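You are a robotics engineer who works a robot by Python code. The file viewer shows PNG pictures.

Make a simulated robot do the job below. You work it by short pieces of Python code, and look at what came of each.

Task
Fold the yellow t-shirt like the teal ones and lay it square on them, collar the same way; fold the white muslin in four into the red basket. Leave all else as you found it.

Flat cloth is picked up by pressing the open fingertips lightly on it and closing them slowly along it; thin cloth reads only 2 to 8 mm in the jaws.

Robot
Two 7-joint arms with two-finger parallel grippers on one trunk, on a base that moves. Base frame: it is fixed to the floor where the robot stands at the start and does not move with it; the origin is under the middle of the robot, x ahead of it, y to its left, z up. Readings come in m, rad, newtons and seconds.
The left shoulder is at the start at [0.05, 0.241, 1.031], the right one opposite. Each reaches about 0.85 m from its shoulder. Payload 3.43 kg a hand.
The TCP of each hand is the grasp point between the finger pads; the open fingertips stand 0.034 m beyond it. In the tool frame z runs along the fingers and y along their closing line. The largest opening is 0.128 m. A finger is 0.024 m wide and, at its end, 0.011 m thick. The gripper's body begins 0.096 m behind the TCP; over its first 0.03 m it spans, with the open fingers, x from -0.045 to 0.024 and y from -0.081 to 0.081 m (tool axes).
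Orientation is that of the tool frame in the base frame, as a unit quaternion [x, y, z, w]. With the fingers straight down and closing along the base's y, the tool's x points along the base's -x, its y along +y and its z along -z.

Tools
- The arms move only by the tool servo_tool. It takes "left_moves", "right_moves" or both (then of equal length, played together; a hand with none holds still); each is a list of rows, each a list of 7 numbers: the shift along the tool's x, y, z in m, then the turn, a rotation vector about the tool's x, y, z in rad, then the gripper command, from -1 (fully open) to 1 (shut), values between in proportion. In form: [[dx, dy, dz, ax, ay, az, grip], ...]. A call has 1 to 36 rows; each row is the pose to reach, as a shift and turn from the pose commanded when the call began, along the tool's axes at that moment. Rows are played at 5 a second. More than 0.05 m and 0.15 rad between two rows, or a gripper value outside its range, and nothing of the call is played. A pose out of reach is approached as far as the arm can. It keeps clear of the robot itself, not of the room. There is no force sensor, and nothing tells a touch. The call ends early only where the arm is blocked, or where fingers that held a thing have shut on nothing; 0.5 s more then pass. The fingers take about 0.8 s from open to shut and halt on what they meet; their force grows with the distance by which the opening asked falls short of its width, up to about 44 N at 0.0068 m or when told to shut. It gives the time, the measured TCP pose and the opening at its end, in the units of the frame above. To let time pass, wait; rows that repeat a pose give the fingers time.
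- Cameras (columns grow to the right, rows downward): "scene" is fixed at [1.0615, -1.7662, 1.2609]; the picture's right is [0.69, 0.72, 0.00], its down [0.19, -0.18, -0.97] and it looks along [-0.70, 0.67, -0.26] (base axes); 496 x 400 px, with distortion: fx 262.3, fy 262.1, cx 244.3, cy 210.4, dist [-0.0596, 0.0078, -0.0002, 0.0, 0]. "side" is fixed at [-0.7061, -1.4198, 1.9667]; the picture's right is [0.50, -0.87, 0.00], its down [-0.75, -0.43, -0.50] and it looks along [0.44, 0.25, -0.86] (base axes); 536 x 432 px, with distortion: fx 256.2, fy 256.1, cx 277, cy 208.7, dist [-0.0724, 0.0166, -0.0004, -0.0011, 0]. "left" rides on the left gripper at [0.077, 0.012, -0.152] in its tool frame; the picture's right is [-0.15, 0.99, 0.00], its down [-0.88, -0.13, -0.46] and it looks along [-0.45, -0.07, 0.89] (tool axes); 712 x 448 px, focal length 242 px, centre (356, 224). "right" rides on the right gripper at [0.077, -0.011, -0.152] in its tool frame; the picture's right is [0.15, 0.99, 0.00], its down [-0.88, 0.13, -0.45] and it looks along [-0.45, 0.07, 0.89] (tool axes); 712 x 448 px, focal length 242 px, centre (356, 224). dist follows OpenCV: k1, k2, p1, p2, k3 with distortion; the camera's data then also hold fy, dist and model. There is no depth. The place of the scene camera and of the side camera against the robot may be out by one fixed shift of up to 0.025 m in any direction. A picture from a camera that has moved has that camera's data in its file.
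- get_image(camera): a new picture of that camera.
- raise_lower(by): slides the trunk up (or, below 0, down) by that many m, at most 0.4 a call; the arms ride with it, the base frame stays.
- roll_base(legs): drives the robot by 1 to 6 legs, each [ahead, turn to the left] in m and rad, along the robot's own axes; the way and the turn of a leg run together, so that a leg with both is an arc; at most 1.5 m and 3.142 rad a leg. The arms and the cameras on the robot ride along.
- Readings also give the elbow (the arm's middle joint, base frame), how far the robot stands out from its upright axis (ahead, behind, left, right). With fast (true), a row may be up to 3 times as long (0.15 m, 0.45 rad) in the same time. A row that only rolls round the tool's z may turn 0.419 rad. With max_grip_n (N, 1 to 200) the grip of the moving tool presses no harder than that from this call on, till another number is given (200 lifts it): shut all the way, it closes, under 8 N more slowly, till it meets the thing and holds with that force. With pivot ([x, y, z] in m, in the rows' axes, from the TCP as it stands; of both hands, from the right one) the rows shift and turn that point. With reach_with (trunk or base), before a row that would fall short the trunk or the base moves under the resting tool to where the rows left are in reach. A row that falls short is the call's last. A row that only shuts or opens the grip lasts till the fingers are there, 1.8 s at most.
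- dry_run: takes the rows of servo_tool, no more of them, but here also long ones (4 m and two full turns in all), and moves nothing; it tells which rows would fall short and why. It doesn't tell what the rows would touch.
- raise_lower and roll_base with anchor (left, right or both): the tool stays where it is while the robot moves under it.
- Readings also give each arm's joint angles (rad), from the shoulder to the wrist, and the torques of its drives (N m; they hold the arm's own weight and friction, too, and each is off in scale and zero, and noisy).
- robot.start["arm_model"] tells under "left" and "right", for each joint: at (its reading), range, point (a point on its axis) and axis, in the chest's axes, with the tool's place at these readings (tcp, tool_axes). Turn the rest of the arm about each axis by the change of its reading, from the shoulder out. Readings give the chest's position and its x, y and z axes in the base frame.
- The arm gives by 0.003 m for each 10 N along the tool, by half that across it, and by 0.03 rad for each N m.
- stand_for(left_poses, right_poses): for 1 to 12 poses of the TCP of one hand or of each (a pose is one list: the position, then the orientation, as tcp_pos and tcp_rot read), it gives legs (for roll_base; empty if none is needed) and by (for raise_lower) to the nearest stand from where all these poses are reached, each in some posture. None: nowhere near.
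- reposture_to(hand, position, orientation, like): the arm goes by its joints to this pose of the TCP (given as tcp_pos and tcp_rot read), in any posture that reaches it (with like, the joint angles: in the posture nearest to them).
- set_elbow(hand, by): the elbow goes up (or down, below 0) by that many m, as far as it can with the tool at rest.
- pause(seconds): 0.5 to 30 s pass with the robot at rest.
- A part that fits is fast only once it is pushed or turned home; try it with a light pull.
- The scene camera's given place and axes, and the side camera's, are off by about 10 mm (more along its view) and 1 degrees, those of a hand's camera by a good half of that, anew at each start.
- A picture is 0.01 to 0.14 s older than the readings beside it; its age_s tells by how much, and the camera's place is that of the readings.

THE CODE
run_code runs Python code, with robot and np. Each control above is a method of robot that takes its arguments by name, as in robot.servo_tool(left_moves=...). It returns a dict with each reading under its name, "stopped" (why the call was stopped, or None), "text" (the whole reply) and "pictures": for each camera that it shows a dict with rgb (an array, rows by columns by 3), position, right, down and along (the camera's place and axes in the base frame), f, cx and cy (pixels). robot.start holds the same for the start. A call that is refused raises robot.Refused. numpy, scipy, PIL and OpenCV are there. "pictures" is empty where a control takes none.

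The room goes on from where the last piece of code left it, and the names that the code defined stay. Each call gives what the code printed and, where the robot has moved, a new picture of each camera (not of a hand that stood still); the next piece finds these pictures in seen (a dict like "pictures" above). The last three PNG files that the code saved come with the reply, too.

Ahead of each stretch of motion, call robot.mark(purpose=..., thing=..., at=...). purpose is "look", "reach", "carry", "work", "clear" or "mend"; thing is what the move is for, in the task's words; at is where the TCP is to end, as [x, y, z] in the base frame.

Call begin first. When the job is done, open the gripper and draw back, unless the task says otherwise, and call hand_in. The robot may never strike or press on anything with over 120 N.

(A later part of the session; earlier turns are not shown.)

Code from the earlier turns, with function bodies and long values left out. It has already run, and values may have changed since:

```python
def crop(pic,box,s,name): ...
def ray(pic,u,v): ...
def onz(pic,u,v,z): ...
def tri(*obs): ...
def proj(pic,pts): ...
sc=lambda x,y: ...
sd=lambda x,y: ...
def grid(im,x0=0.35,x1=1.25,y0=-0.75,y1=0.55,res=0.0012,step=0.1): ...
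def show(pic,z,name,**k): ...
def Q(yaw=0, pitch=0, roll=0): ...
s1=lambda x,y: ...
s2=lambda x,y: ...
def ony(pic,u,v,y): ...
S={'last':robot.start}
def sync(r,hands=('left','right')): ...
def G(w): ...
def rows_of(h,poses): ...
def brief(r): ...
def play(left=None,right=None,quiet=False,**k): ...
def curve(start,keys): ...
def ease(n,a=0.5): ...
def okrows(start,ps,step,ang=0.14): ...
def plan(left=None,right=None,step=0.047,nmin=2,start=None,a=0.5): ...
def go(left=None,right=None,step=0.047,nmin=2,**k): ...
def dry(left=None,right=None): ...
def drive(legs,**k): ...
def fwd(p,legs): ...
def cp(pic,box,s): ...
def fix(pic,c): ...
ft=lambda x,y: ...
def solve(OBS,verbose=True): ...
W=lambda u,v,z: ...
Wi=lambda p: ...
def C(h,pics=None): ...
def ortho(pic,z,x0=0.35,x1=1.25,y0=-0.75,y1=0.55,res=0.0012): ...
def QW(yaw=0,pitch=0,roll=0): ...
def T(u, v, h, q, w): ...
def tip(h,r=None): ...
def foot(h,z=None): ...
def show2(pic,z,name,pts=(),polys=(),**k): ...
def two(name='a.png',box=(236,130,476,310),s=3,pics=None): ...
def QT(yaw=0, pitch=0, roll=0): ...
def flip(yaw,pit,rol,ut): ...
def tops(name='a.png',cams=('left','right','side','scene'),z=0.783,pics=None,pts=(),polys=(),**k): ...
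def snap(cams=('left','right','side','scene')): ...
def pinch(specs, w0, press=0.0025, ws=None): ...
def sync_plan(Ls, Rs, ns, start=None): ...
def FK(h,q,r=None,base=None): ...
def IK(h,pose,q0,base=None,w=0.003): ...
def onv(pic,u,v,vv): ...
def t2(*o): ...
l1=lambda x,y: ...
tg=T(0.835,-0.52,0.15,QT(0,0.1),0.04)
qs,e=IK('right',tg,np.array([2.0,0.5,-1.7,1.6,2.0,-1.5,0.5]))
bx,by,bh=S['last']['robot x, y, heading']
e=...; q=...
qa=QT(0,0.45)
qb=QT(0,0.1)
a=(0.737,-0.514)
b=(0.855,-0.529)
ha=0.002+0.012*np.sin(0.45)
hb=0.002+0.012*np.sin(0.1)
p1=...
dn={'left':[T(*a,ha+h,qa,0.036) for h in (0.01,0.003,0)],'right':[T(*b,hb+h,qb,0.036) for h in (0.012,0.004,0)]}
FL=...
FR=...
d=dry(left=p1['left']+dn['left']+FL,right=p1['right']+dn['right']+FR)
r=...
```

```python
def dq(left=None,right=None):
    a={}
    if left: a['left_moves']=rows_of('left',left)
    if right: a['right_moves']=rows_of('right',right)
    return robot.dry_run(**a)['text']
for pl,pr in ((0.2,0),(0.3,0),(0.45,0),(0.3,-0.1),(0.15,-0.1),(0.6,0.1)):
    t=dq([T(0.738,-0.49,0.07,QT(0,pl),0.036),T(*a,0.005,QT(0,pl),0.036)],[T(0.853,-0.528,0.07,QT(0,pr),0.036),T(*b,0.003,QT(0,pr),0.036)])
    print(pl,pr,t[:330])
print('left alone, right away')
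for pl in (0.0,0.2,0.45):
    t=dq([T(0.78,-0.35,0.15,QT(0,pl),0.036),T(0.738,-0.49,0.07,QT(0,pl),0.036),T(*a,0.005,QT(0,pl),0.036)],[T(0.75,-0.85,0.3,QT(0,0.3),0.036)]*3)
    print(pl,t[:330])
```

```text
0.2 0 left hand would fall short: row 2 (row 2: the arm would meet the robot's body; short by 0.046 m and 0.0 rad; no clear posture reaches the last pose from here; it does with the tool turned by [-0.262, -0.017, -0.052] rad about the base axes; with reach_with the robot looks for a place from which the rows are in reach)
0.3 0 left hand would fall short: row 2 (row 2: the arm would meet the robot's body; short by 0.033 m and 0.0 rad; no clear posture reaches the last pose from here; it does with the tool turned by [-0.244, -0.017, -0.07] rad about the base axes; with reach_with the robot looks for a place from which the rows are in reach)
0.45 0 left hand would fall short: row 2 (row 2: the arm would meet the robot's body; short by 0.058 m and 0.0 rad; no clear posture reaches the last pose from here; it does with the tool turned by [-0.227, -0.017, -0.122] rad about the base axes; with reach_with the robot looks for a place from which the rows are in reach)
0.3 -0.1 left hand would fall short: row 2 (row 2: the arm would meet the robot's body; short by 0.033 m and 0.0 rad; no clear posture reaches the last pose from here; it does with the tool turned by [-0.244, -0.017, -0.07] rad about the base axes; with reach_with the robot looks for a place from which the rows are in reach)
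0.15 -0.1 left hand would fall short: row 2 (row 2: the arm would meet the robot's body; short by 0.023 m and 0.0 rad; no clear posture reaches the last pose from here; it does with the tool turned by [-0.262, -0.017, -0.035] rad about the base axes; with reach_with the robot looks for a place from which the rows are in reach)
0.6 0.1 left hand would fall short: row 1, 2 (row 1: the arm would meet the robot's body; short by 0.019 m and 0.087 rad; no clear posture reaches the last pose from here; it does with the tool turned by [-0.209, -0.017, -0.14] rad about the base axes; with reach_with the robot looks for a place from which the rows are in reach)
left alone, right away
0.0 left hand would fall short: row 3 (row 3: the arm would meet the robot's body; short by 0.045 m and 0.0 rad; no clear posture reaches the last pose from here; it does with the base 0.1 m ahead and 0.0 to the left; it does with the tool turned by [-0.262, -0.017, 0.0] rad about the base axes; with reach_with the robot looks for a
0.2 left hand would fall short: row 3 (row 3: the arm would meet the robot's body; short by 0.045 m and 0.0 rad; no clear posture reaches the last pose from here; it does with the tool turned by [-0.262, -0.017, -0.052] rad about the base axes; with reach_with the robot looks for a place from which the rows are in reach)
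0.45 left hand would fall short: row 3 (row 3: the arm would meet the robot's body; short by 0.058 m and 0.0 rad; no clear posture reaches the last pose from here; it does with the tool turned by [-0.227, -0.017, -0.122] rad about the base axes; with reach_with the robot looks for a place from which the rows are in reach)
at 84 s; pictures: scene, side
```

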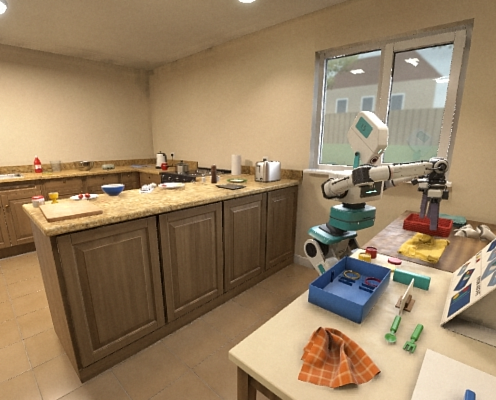

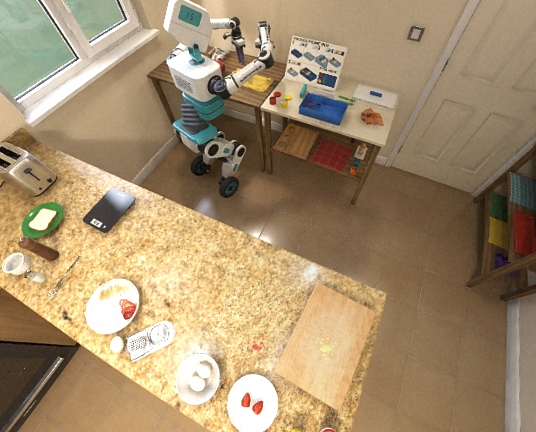

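```python
for yw,pl in ((-0.5,0.5),(-0.65,0.45),(-0.785,0.4),(-0.785,0.5)):
    t=dq([T(0.738,-0.49,0.07,QW(yw,pl),0.036),T(0.738,-0.513,0.005,QW(yw,pl),0.036)],[T(0.853,-0.528,0.07,QT(0,0.0),0.036),T(*b,0.003,QT(0,0.0),0.036)])
    print(yw,pl,t[:230])
qa=QW(-0.7,0.45)
for pr,rr_,pl in ((0.3,-0.3,0.62),(0.4,-0.35,0.7),(0.2,-0.2,0.55),(0.3,-0.25,0.62)):
    t=dq([T(0.738,-0.513,0.005,qa,0),T(0.744,-0.41,0.105,QT(-0.3,0.45,-0.3),0),T(0.754,-0.28,0.05,QT(0.1,pl,-0.45),0)],[T(*b,0.003,QT(0,0.0),0),T(0.861,-0.425,0.105,QT(0,0.15,-0.15),0),T(0.87,-0.295,0.048,QT(0,pr,rr_),0)])
    print(pr,rr_,pl,t[:430])
```

```text
-0.5 0.5 every row is in reach
-0.65 0.45 every row is in reach
-0.785 0.4 every row is in reach
-0.785 0.5 every row is in reach
0.3 -0.3 0.62 left hand would fall short: row 3 (row 3: joint 4 at its end (1 is at the shoulder); short by 0.008 m and 0.035 rad; the last pose is in reach with the trunk moved by 0.05 m; with reach_with the robot looks for a place from which the rows are in reach)
0.4 -0.35 0.7 left hand would fall short: row 3 (row 3: joint 4 at its end (1 is at the shoulder); short by 0.014 m and 0.052 rad; the last pose is in reach with the trunk moved by -0.1 m; with reach_with the robot looks for a place from which the rows are in reach)
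0.2 -0.2 0.55 every row is in reach
0.3 -0.25 0.62 left hand would fall short: row 3 (row 3: joint 4 at its end (1 is at the shoulder); short by 0.008 m and 0.035 rad; the last pose is in reach with the trunk moved by 0.05 m; with reach_with the robot looks for a place from which the rows are in reach)
at 84 s; pictures: scene, side
```

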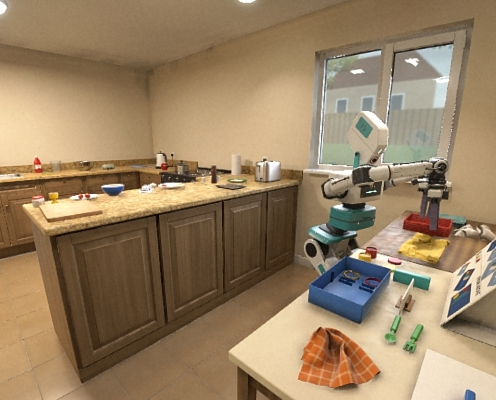

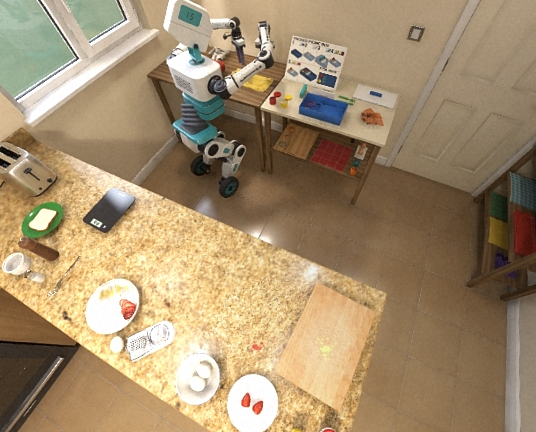

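```python
qa=QW(-0.5,0.5);qb=QT(0,0.0)
a=(0.743,-0.5165);b=(0.856,-0.529)
ha=0.002+0.012*np.sin(0.5);hb=0.002
p1=plan(left=[T(0.742,-0.495,0.07,qa,0.038),T(*a,0.03,qa,0.038)],right=[T(0.853,-0.528,0.07,qb,0.038),T(*b,0.03,qb,0.038)])
dn={'left':[T(*a,ha+h,qa,0.038) for h in (0.011,0.003,0)],'right':[T(*b,hb+h,qb,0.038) for h in (0.014,0.004,0)]}
FL=[T(0.743,-0.492,0.055,QT(-0.35,0.45,-0.26),0),T(0.746,-0.41,0.105,QT(-0.15,0.47,-0.32),0),T(0.751,-0.33,0.088,QT(0,0.52,-0.38),0),T(0.755,-0.28,0.05,QT(0.1,0.55,-0.45),0)]
FR=[T(0.857,-0.505,0.055,QT(0,0.04,-0.05),0),T(0.861,-0.425,0.105,QT(0,0.12,-0.15),0),T(0.866,-0.345,0.088,QT(0,0.18,-0.22),0),T(0.87,-0.295,0.048,QT(0,0.22,-0.26),0)]
d=dry(left=p1['left']+dn['left']+FL,right=p1['right']+dn['right']+FR)
if 'every row is in reach' in d['text']:
    r=play(left=p1['left']+dn['left'],right=p1['right']+dn['right'])
    print(tip('left'),tip('right'))
    two(pics=snap(('left','right')))
```

```text
every row is in reach
t 85.7 stopped None
  left [ 0.7655 -0.4516  0.8188] err [-0.0002 -0.0005  0.0032] w 0.0386 elbow [0.72, -0.124, 1.109] q [1.852, -0.218, -1.845, 1.508, -1.789, 1.237, -1.557]
  right [ 0.894  -0.4617  0.8185] err [-0.0002 -0.0001  0.0045] w 0.0384 elbow [0.629, -0.604, 1.07] q [1.714, 0.365, -1.758, 1.14, 1.749, -1.499, 0.48]
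  base [0.3587, -0.2085, -0.2] chest [0.3571, -0.208, 1.0313]
[ 0.743  -0.5168  0.011 ] [ 0.8561 -0.529   0.0065]
at 86 s; pictures: scene, right, left, side, a.png
```

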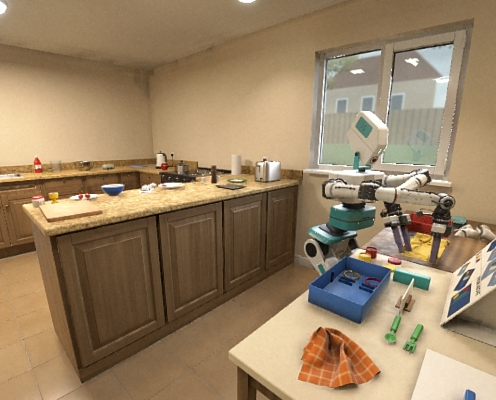

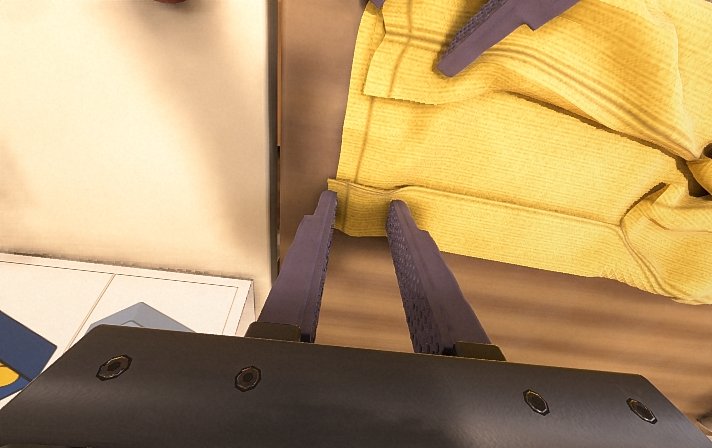

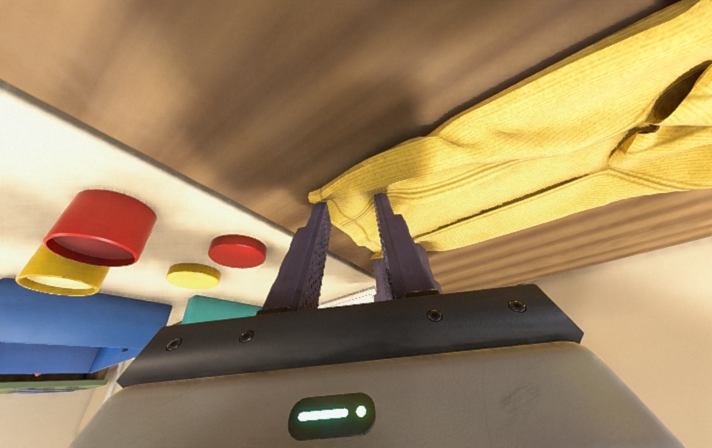

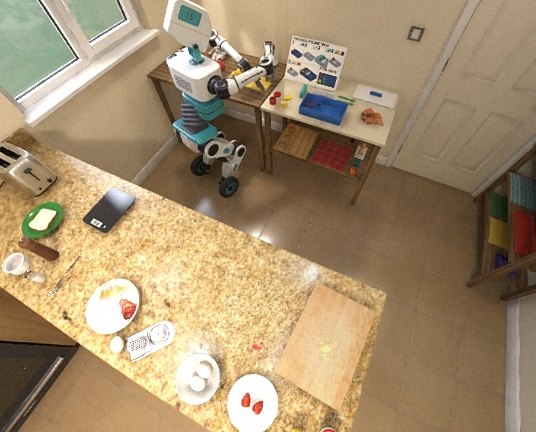

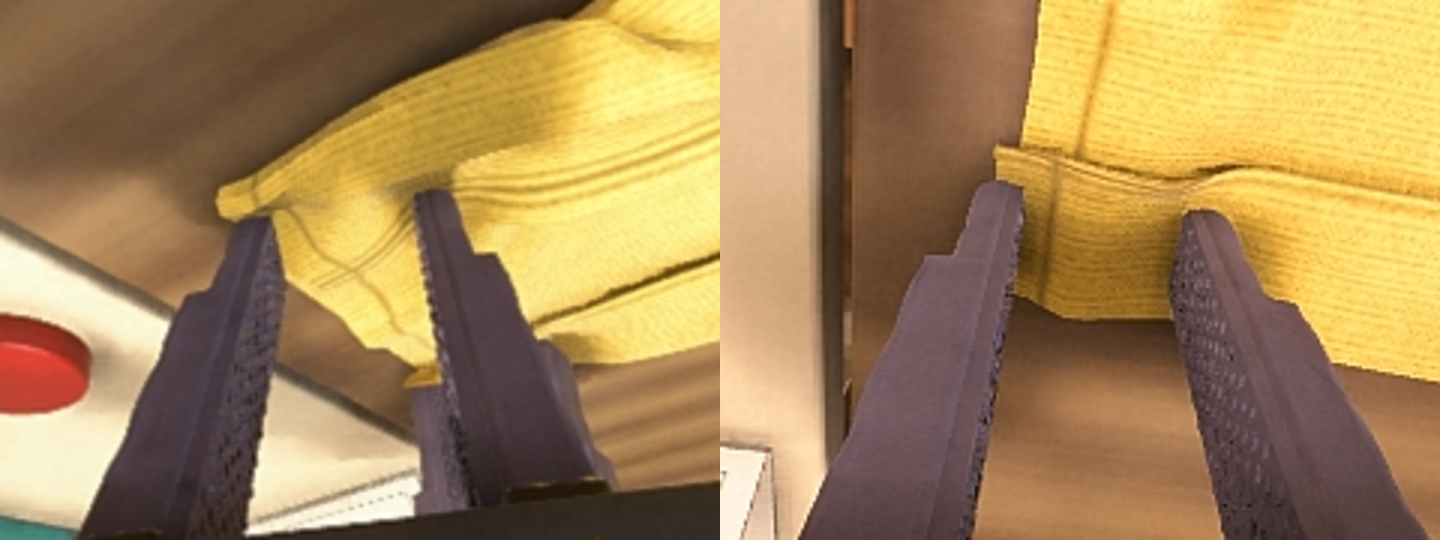

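```python
ws=[0.026,0.015,0]
r=play(left=[T(*a,ha+0.0005,qa,w) for w in ws],right=[T(*b,hb+0.001,qb,w) for w in ws])
if min(r['left_gripper_width'],r['right_gripper_width'])>0.003:
    robot.mark(purpose='work',thing='yellow t-shirt',at=[float(x) for x in FL[-1][0]])
    r=play(**sync_plan(FL[:3],FR[:3],[4,4,4]))
pp=snap();tops(pics=pp)
crop(pp['scene'],(380,200,490,280),9,'b.png')
```

```text
t 92.6 stopped None
  left [ 0.7662 -0.4512  0.8189] err [ 0.0005 -0.0001  0.0028] w 0.0068 elbow [0.721, -0.122, 1.109] q [1.852, -0.213, -1.843, 1.513, -1.792, 1.234, -1.557]
  right [ 0.8944 -0.4608  0.8196] err [0.0002 0.0008 0.0046] w 0.0076 elbow [0.63, -0.602, 1.07] q [1.716, 0.36, -1.758, 1.134, 1.747, -1.506, 0.482]
  base [0.3588, -0.2085, -0.2] chest [0.3572, -0.208, 1.031]
t 95.5 stopped None
  left [ 0.7559 -0.2621  0.8933] err [-0.0006 -0.0005 -0.0001] w 0.0042 elbow [0.734, 0.08, 1.152] q [2.019, 0.447, -1.754, 2.313, -1.909, 1.321, -0.805]
  right [ 0.883  -0.2709  0.8991] err [-0.0003 -0.0003  0.0005] w 0.0038 elbow [0.654, -0.462, 1.128] q [1.906, -0.103, -1.745, 1.108, 1.686, -1.595, 0.88]
  base [0.3587, -0.2085, -0.2] chest [0.358, -0.2087, 1.0303]
at 96 s; pictures: scene, right, left, side, a.png, b.png
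```

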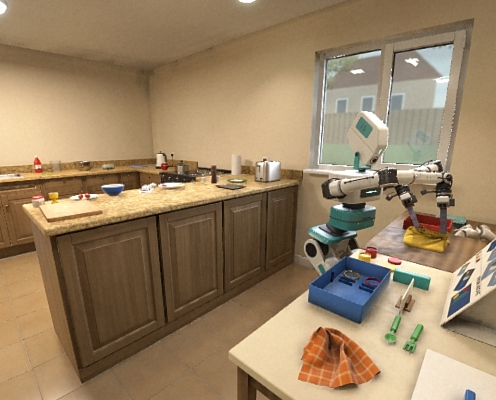

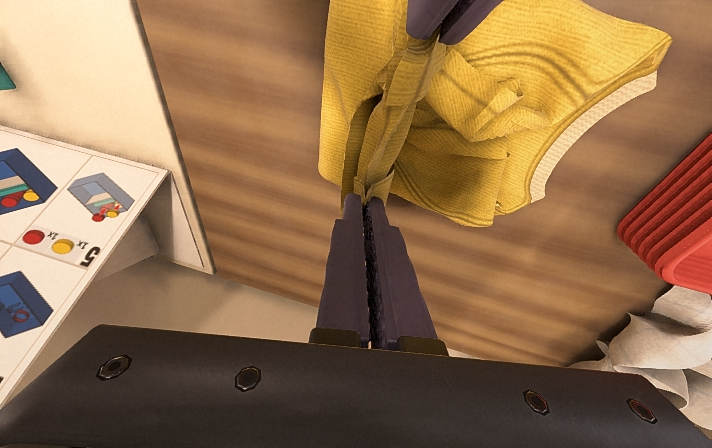

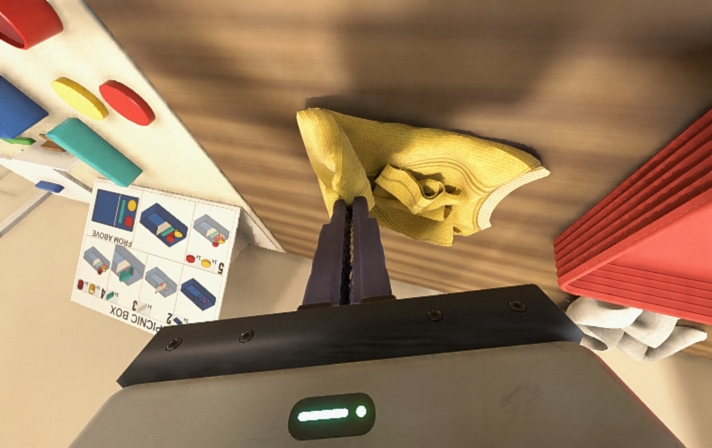

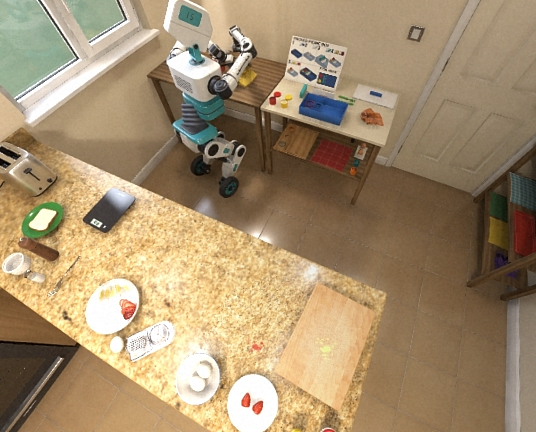

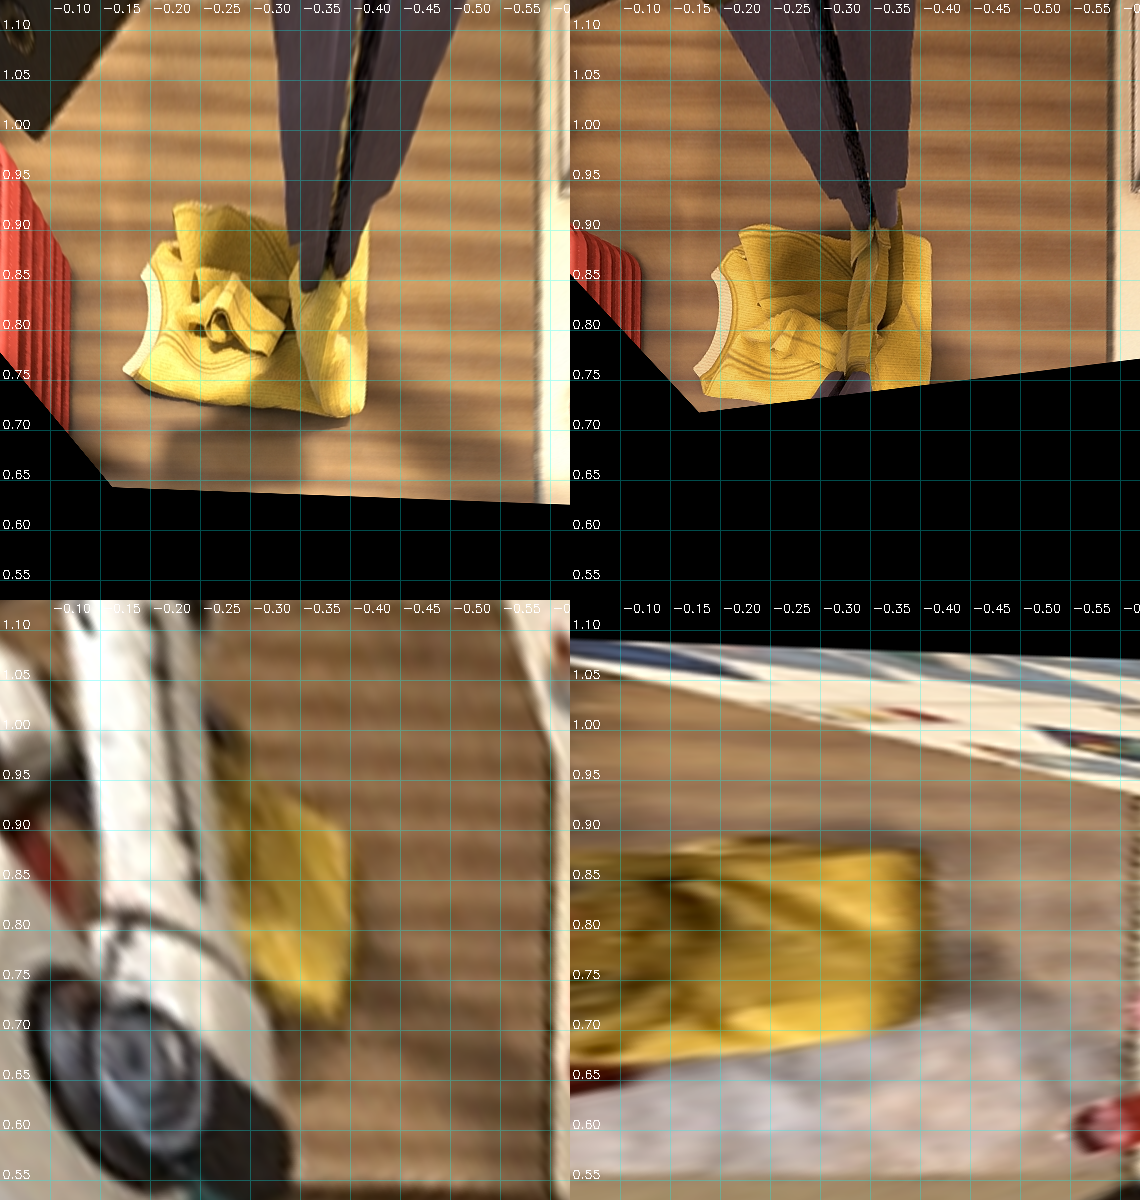

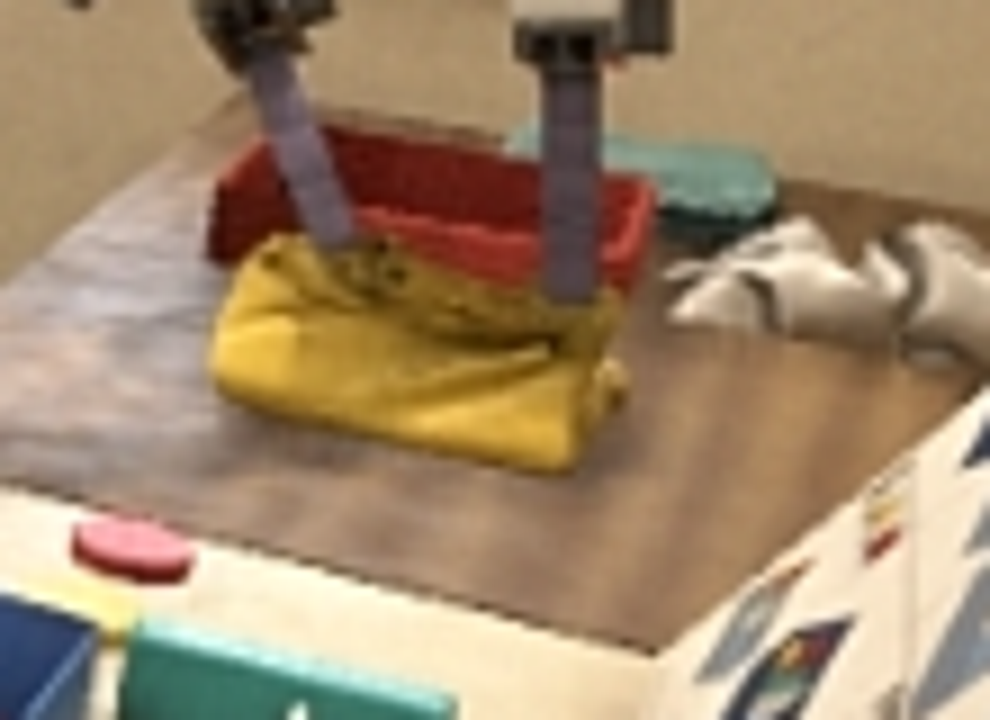

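```python
FL2=[T(0.754,-0.28,0.066,QT(0.05,0.52,-0.4),0),T(0.756,-0.243,0.046,QT(0.05,0.5,-0.4),0)]
ok=None
for pr,rr_ in ((0.22,-0.26),(0.22,-0.18),(0.22,-0.1)):
    FR2=[T(0.869,-0.295,0.066,QT(0,0.2,-0.22),0),T(0.871,-0.260,0.044,QT(0,pr,rr_),0)]
    pl_=sync_plan(FL2,FR2,[3,4]);t=dq(**pl_);print(t)
    if 'every row' in t: ok=1;break
if ok:
    robot.mark(purpose='work',thing='yellow t-shirt',at=[float(x) for x in FL2[-1][0]])
    r=play(**pl_)
    pp=snap();tops(pics=pp,z=0.79)
    crop(pp['scene'],(380,200,490,280),9,'b.png')
```

```text
left hand would fall short: row 6, 7 (row 6: joint 4 at its end (1 is at the shoulder); short by 0.011 m and 0.0 rad; the last pose is in reach with the trunk moved by -0.05 m; with reach_with the robot looks for a place from which the rows are in reach)
right hand would fall short: row 5, 6, 7 (row 5: the arm would meet the robot's body; short by 0.01 m and 0.017 rad; no clear posture reaches the last pose from here; it does with the tool turned by [0.262, 0.035, 0.052] rad about the base axes; with reach_with the robot looks for a place from which the rows are in reach)
left hand would fall short: row 6, 7 (row 6: joint 4 at its end (1 is at the shoulder); short by 0.011 m and 0.0 rad; the last pose is in reach with the trunk moved by -0.05 m; with reach_with the robot looks for a place from which the rows are in reach)
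left hand would fall short: row 6, 7 (row 6: joint 4 at its end (1 is at the shoulder); short by 0.011 m and 0.0 rad; the last pose is in reach with the trunk moved by -0.05 m; with reach_with the robot looks for a place from which the rows are in reach)
at 96 s; pictures: scene, side
```

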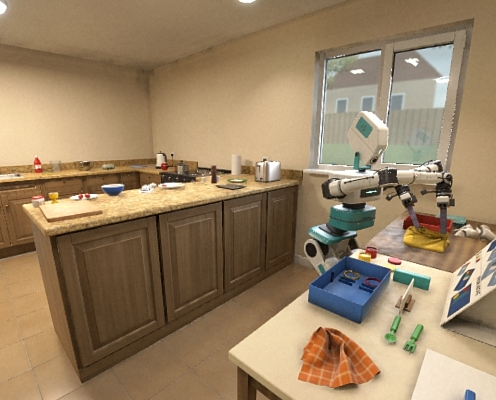

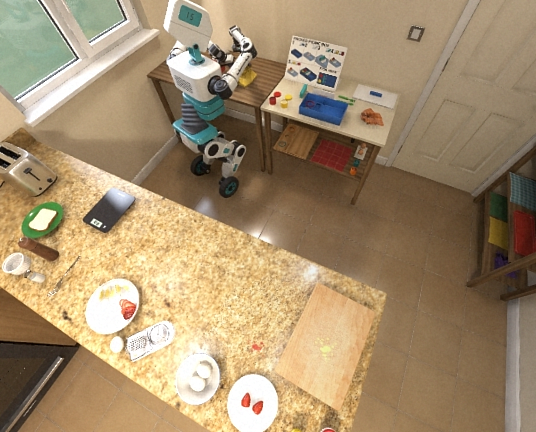

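```python
ok=None
for (pl,rl,pr,rr_) in ((0.45,-0.36,0.2,-0.17),(0.43,-0.32,0.17,-0.14),(0.45,-0.25,0.2,-0.17)):
    FL2=[T(0.754,-0.28,0.066,QT(0.05,0.48,-0.37),0),T(0.756,-0.243,0.046,QT(0.05,pl,rl),0)]
    FR2=[T(0.869,-0.295,0.066,QT(0,0.19,-0.2),0),T(0.871,-0.260,0.044,QT(0,pr,rr_),0)]
    pl_=sync_plan(FL2,FR2,[3,4]);t=dq(**pl_);print(t)
    if 'every row' in t: ok=1;break
if ok:
    robot.mark(purpose='work',thing='yellow t-shirt',at=[float(x) for x in FL2[-1][0]])
    r=play(**pl_)
    pp=snap();tops(pics=pp,z=0.79)
    crop(pp['scene'],(380,200,490,280),9,'b.png')
```

```text
every row is in reach
t 98.1 stopped None
  left [ 0.7568 -0.1746  0.8525] err [-0.0001 -0.0001 -0.0002] w 0.0042 elbow [0.707, 0.18, 1.115] q [1.97, 0.798, -1.873, 2.494, -1.988, 1.232, -0.932]
  right [ 0.8806 -0.1869  0.8548] err [-0.0007  0.0002 -0.    ] w 0.0038 elbow [0.662, -0.4, 1.072] q [1.714, -0.311, -1.595, 0.934, 1.457, -1.618, 0.937]
  base [0.3588, -0.2085, -0.2] chest [0.358, -0.2086, 1.0311]
at 98 s; pictures: scene, right, left, side, a.png, b.png
```

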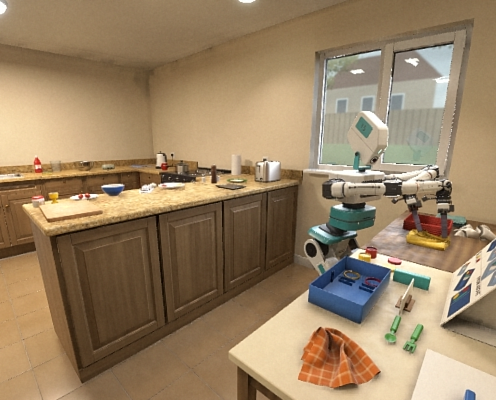

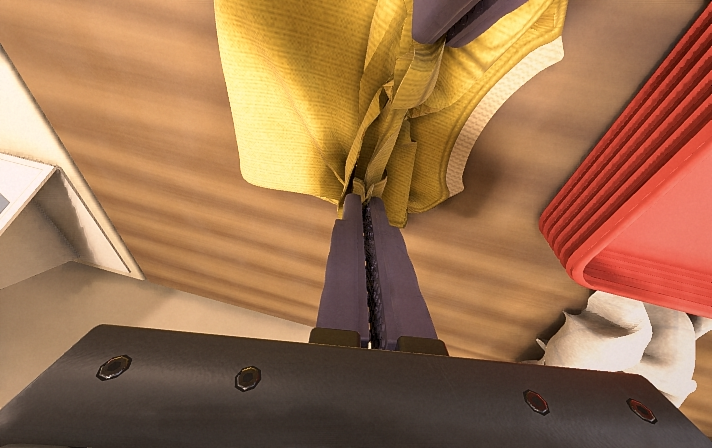

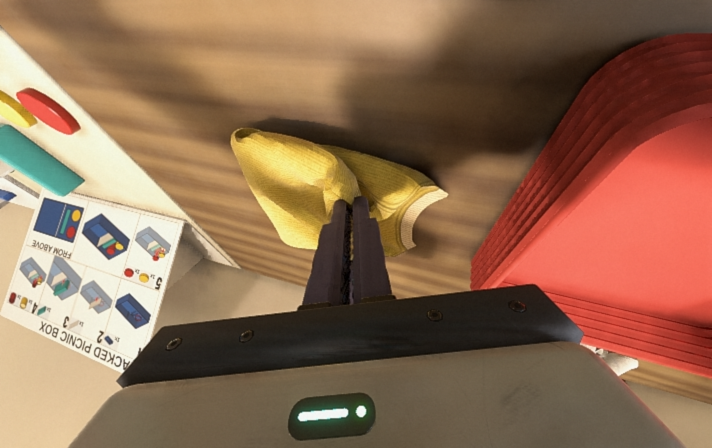

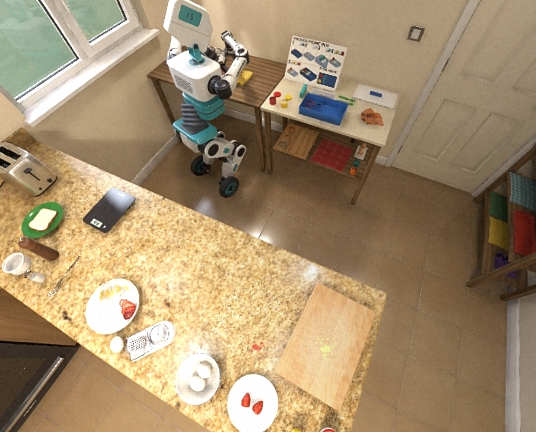

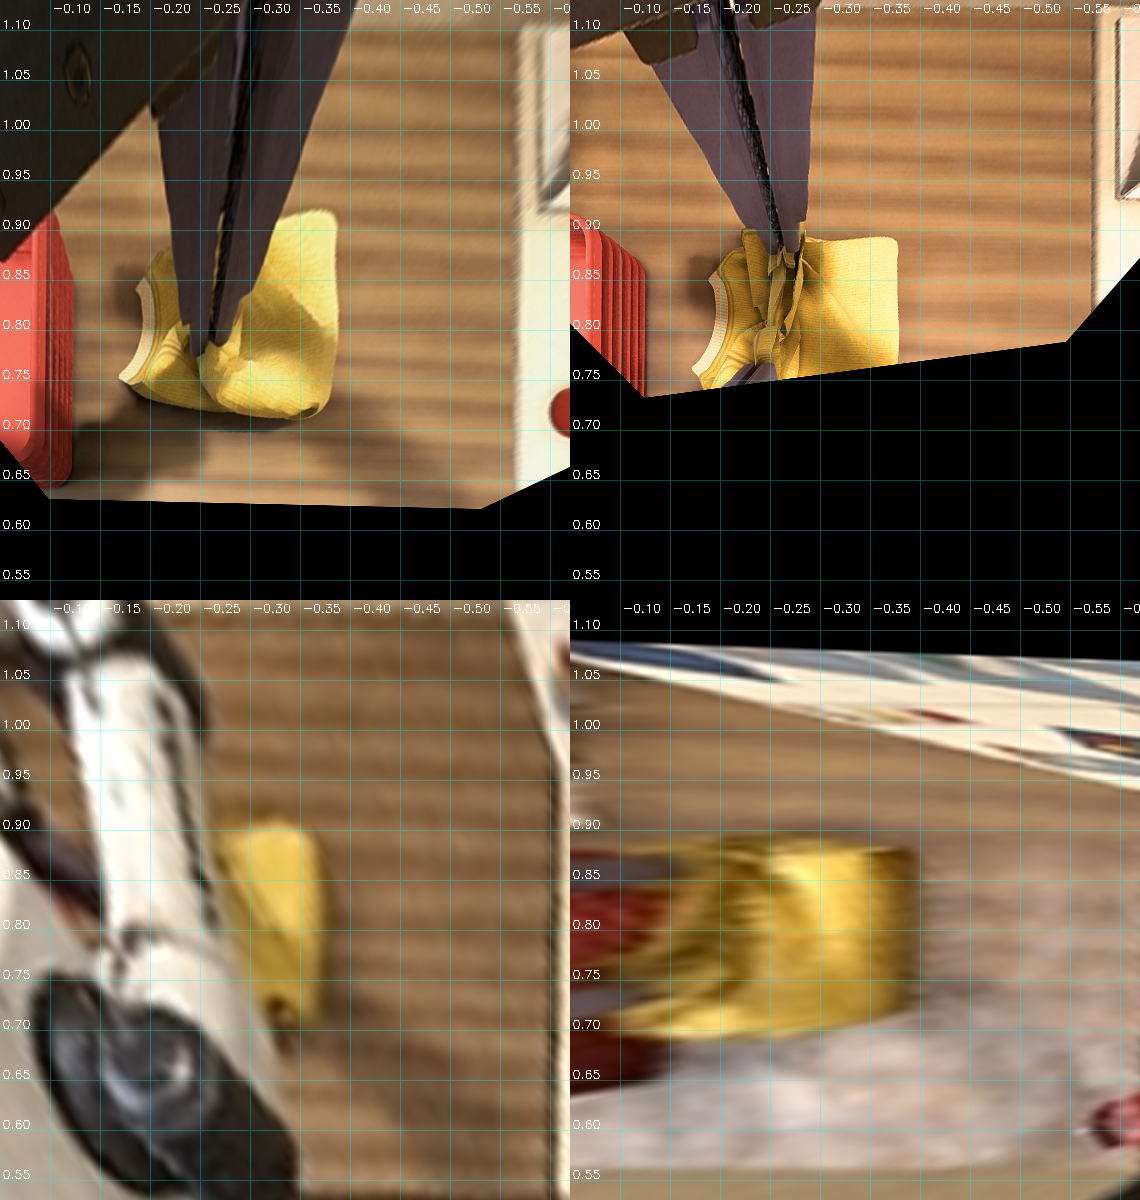

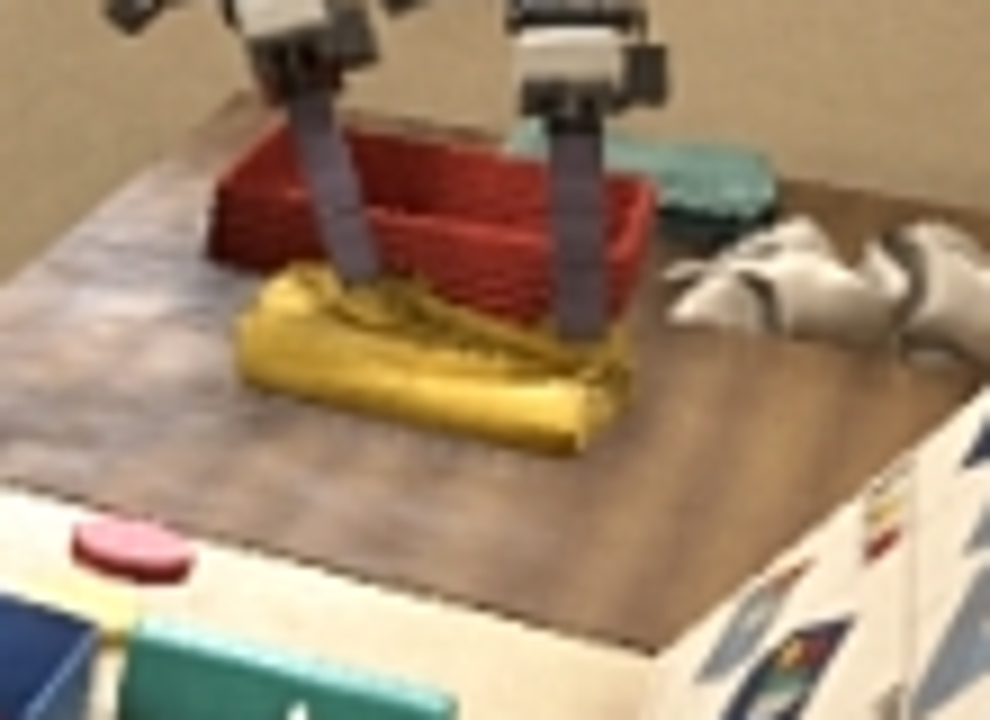

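```python
L=[T(0.756,-0.238,0.043,QT(0.05,0.44,-0.32),0.018),T(0.757,-0.205,0.041,QT(0.05,0.40,-0.12),0.022),T(0.765,-0.205,0.085,QT(0.03,0.36,-0.1),0.03),T(0.79,-0.28,0.14,QT(0,0.12,-0.08),0.05)]
Rr=[T(0.871,-0.255,0.040,QT(0,0.19,-0.13),0.018),T(0.872,-0.222,0.038,QT(0,0.16,0.02),0.022),T(0.89,-0.25,0.095,QT(0.15,0.12,0.08),0.03),T(0.86,-0.50,0.16,QT(0.7,0.1,0.1),0.06)]
pl_=sync_plan(L,Rr,[4,3,3,8]);t=dq(**pl_);print(t)
if 'every row' in t:
    robot.mark(purpose='clear',thing='yellow t-shirt',at=[float(x) for x in L[-1][0]])
    r=play(**pl_)
    pp=snap();tops(pics=pp,z=0.795)
    crop(pp['scene'],(380,200,490,280),9,'b.png')
```

```text
every row is in reach
t 102.6 stopped None
  left [ 0.8046 -0.216   0.9512] err [-0.0003  0.     -0.0004] w 0.0507 elbow [0.723, 0.095, 1.17] q [2.089, 0.492, -1.71, 1.775, -1.222, 1.511, -1.602]
  right [ 0.8926 -0.4357  0.9714] err [-0.0002  0.0003 -0.0003] w 0.06 elbow [0.627, -0.598, 1.096] q [1.77, 0.346, -1.316, 1.103, 1.635, -1.806, -0.178]
  base [0.3588, -0.2085, -0.2] chest [0.3581, -0.2084, 1.0319]
at 103 s; pictures: scene, right, left, side, a.png, b.png
```

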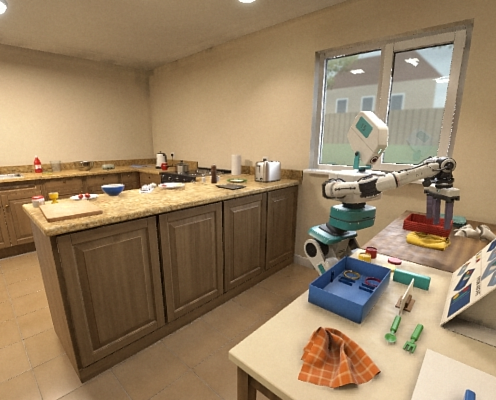

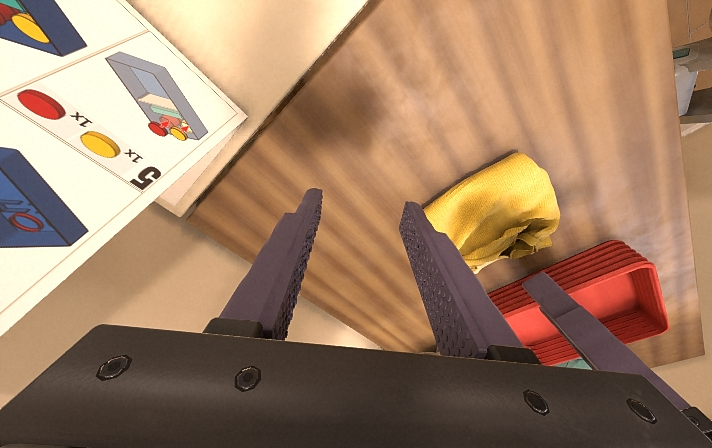

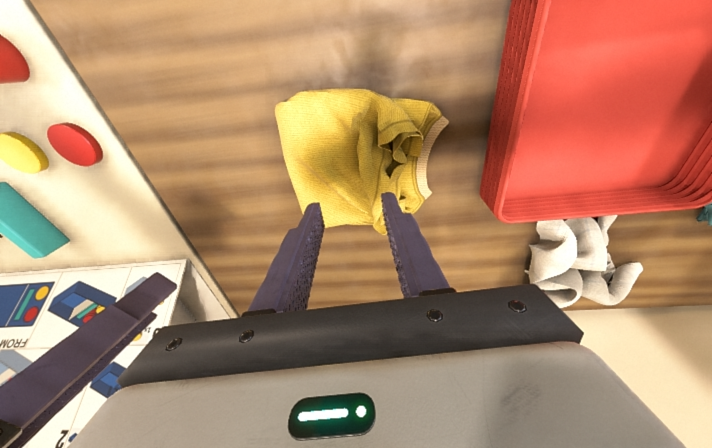

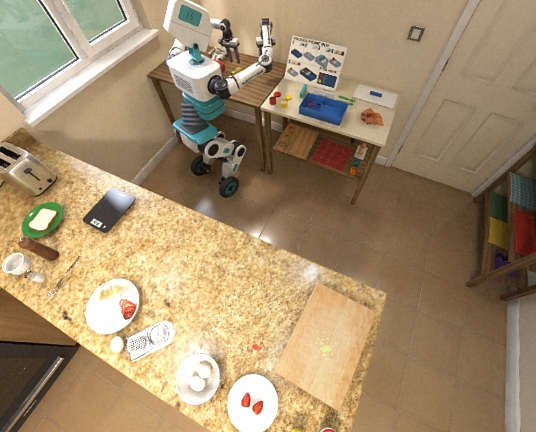

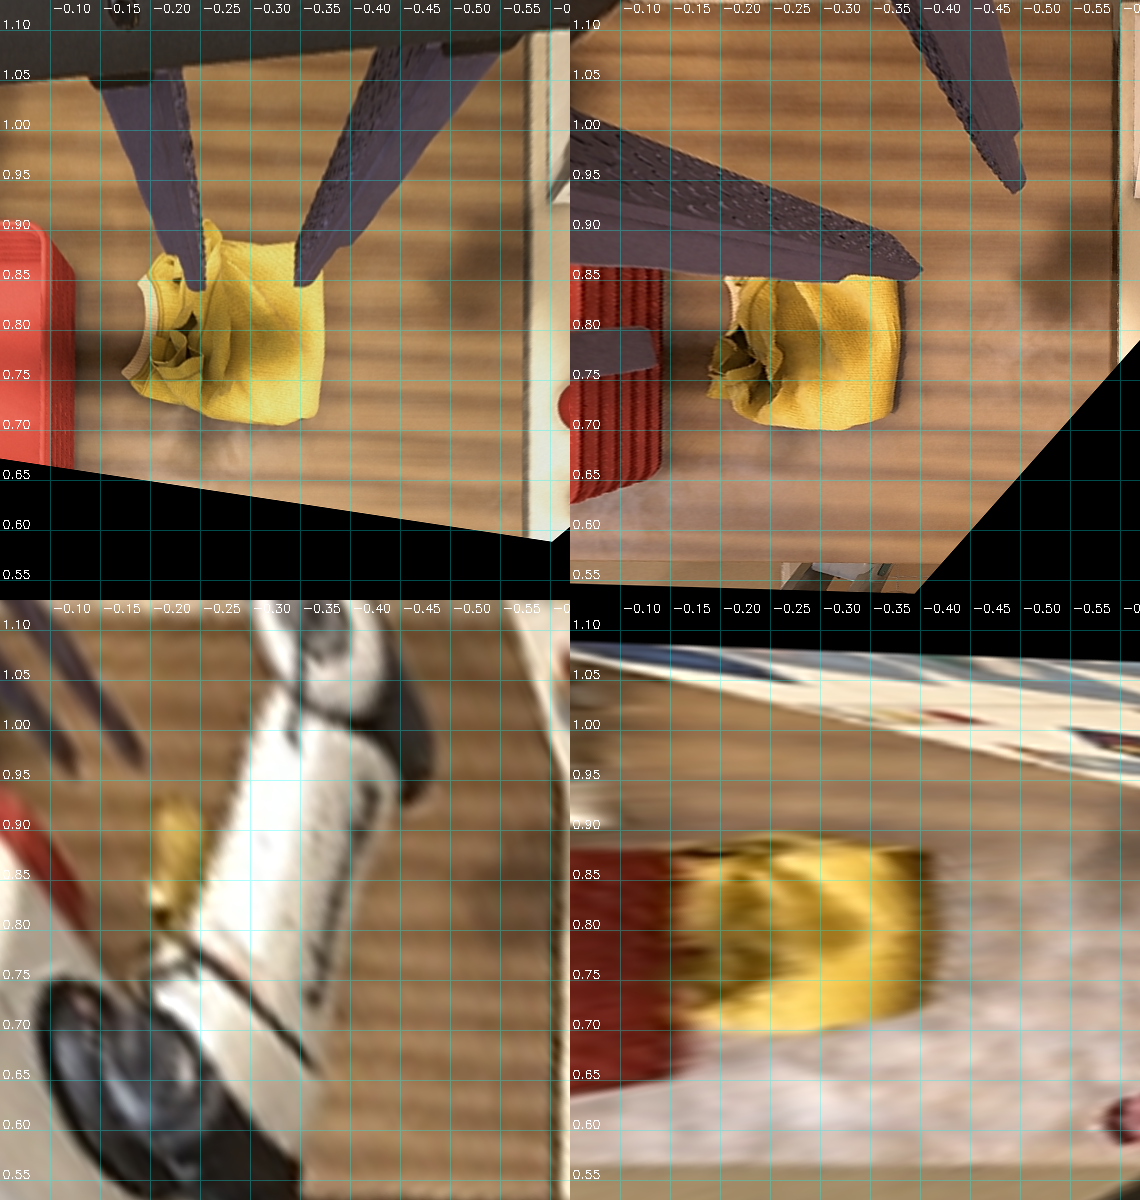

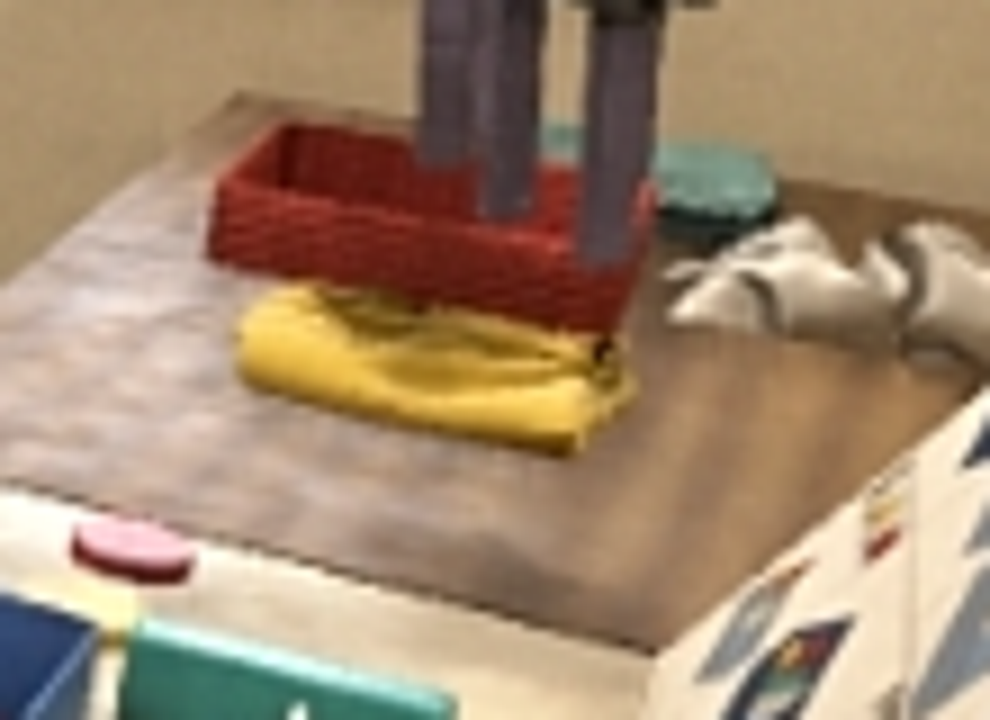

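```python
Hp=dict(seen)
crop(Hp['left'],(265,75,465,245),6,'a.png')
crop(Hp['right'],(410,140,580,290),7,'b.png')
cs=C('scene',Hp);s9=cp(cs,(380,200),9)
print(onv(*s9(300,285),-0.25),onv(*s9(420,385),-0.365),onv(*s9(420,422),-0.365),onv(*s9(260,310),-0.36))
```

```text
[ 0.7219 -0.25    0.0387] [ 0.8034 -0.365   0.027 ] [ 0.8068 -0.365   0.0059] [ 0.7183 -0.36    0.05  ]
at 103 s; pictures: a.png, b.png
```

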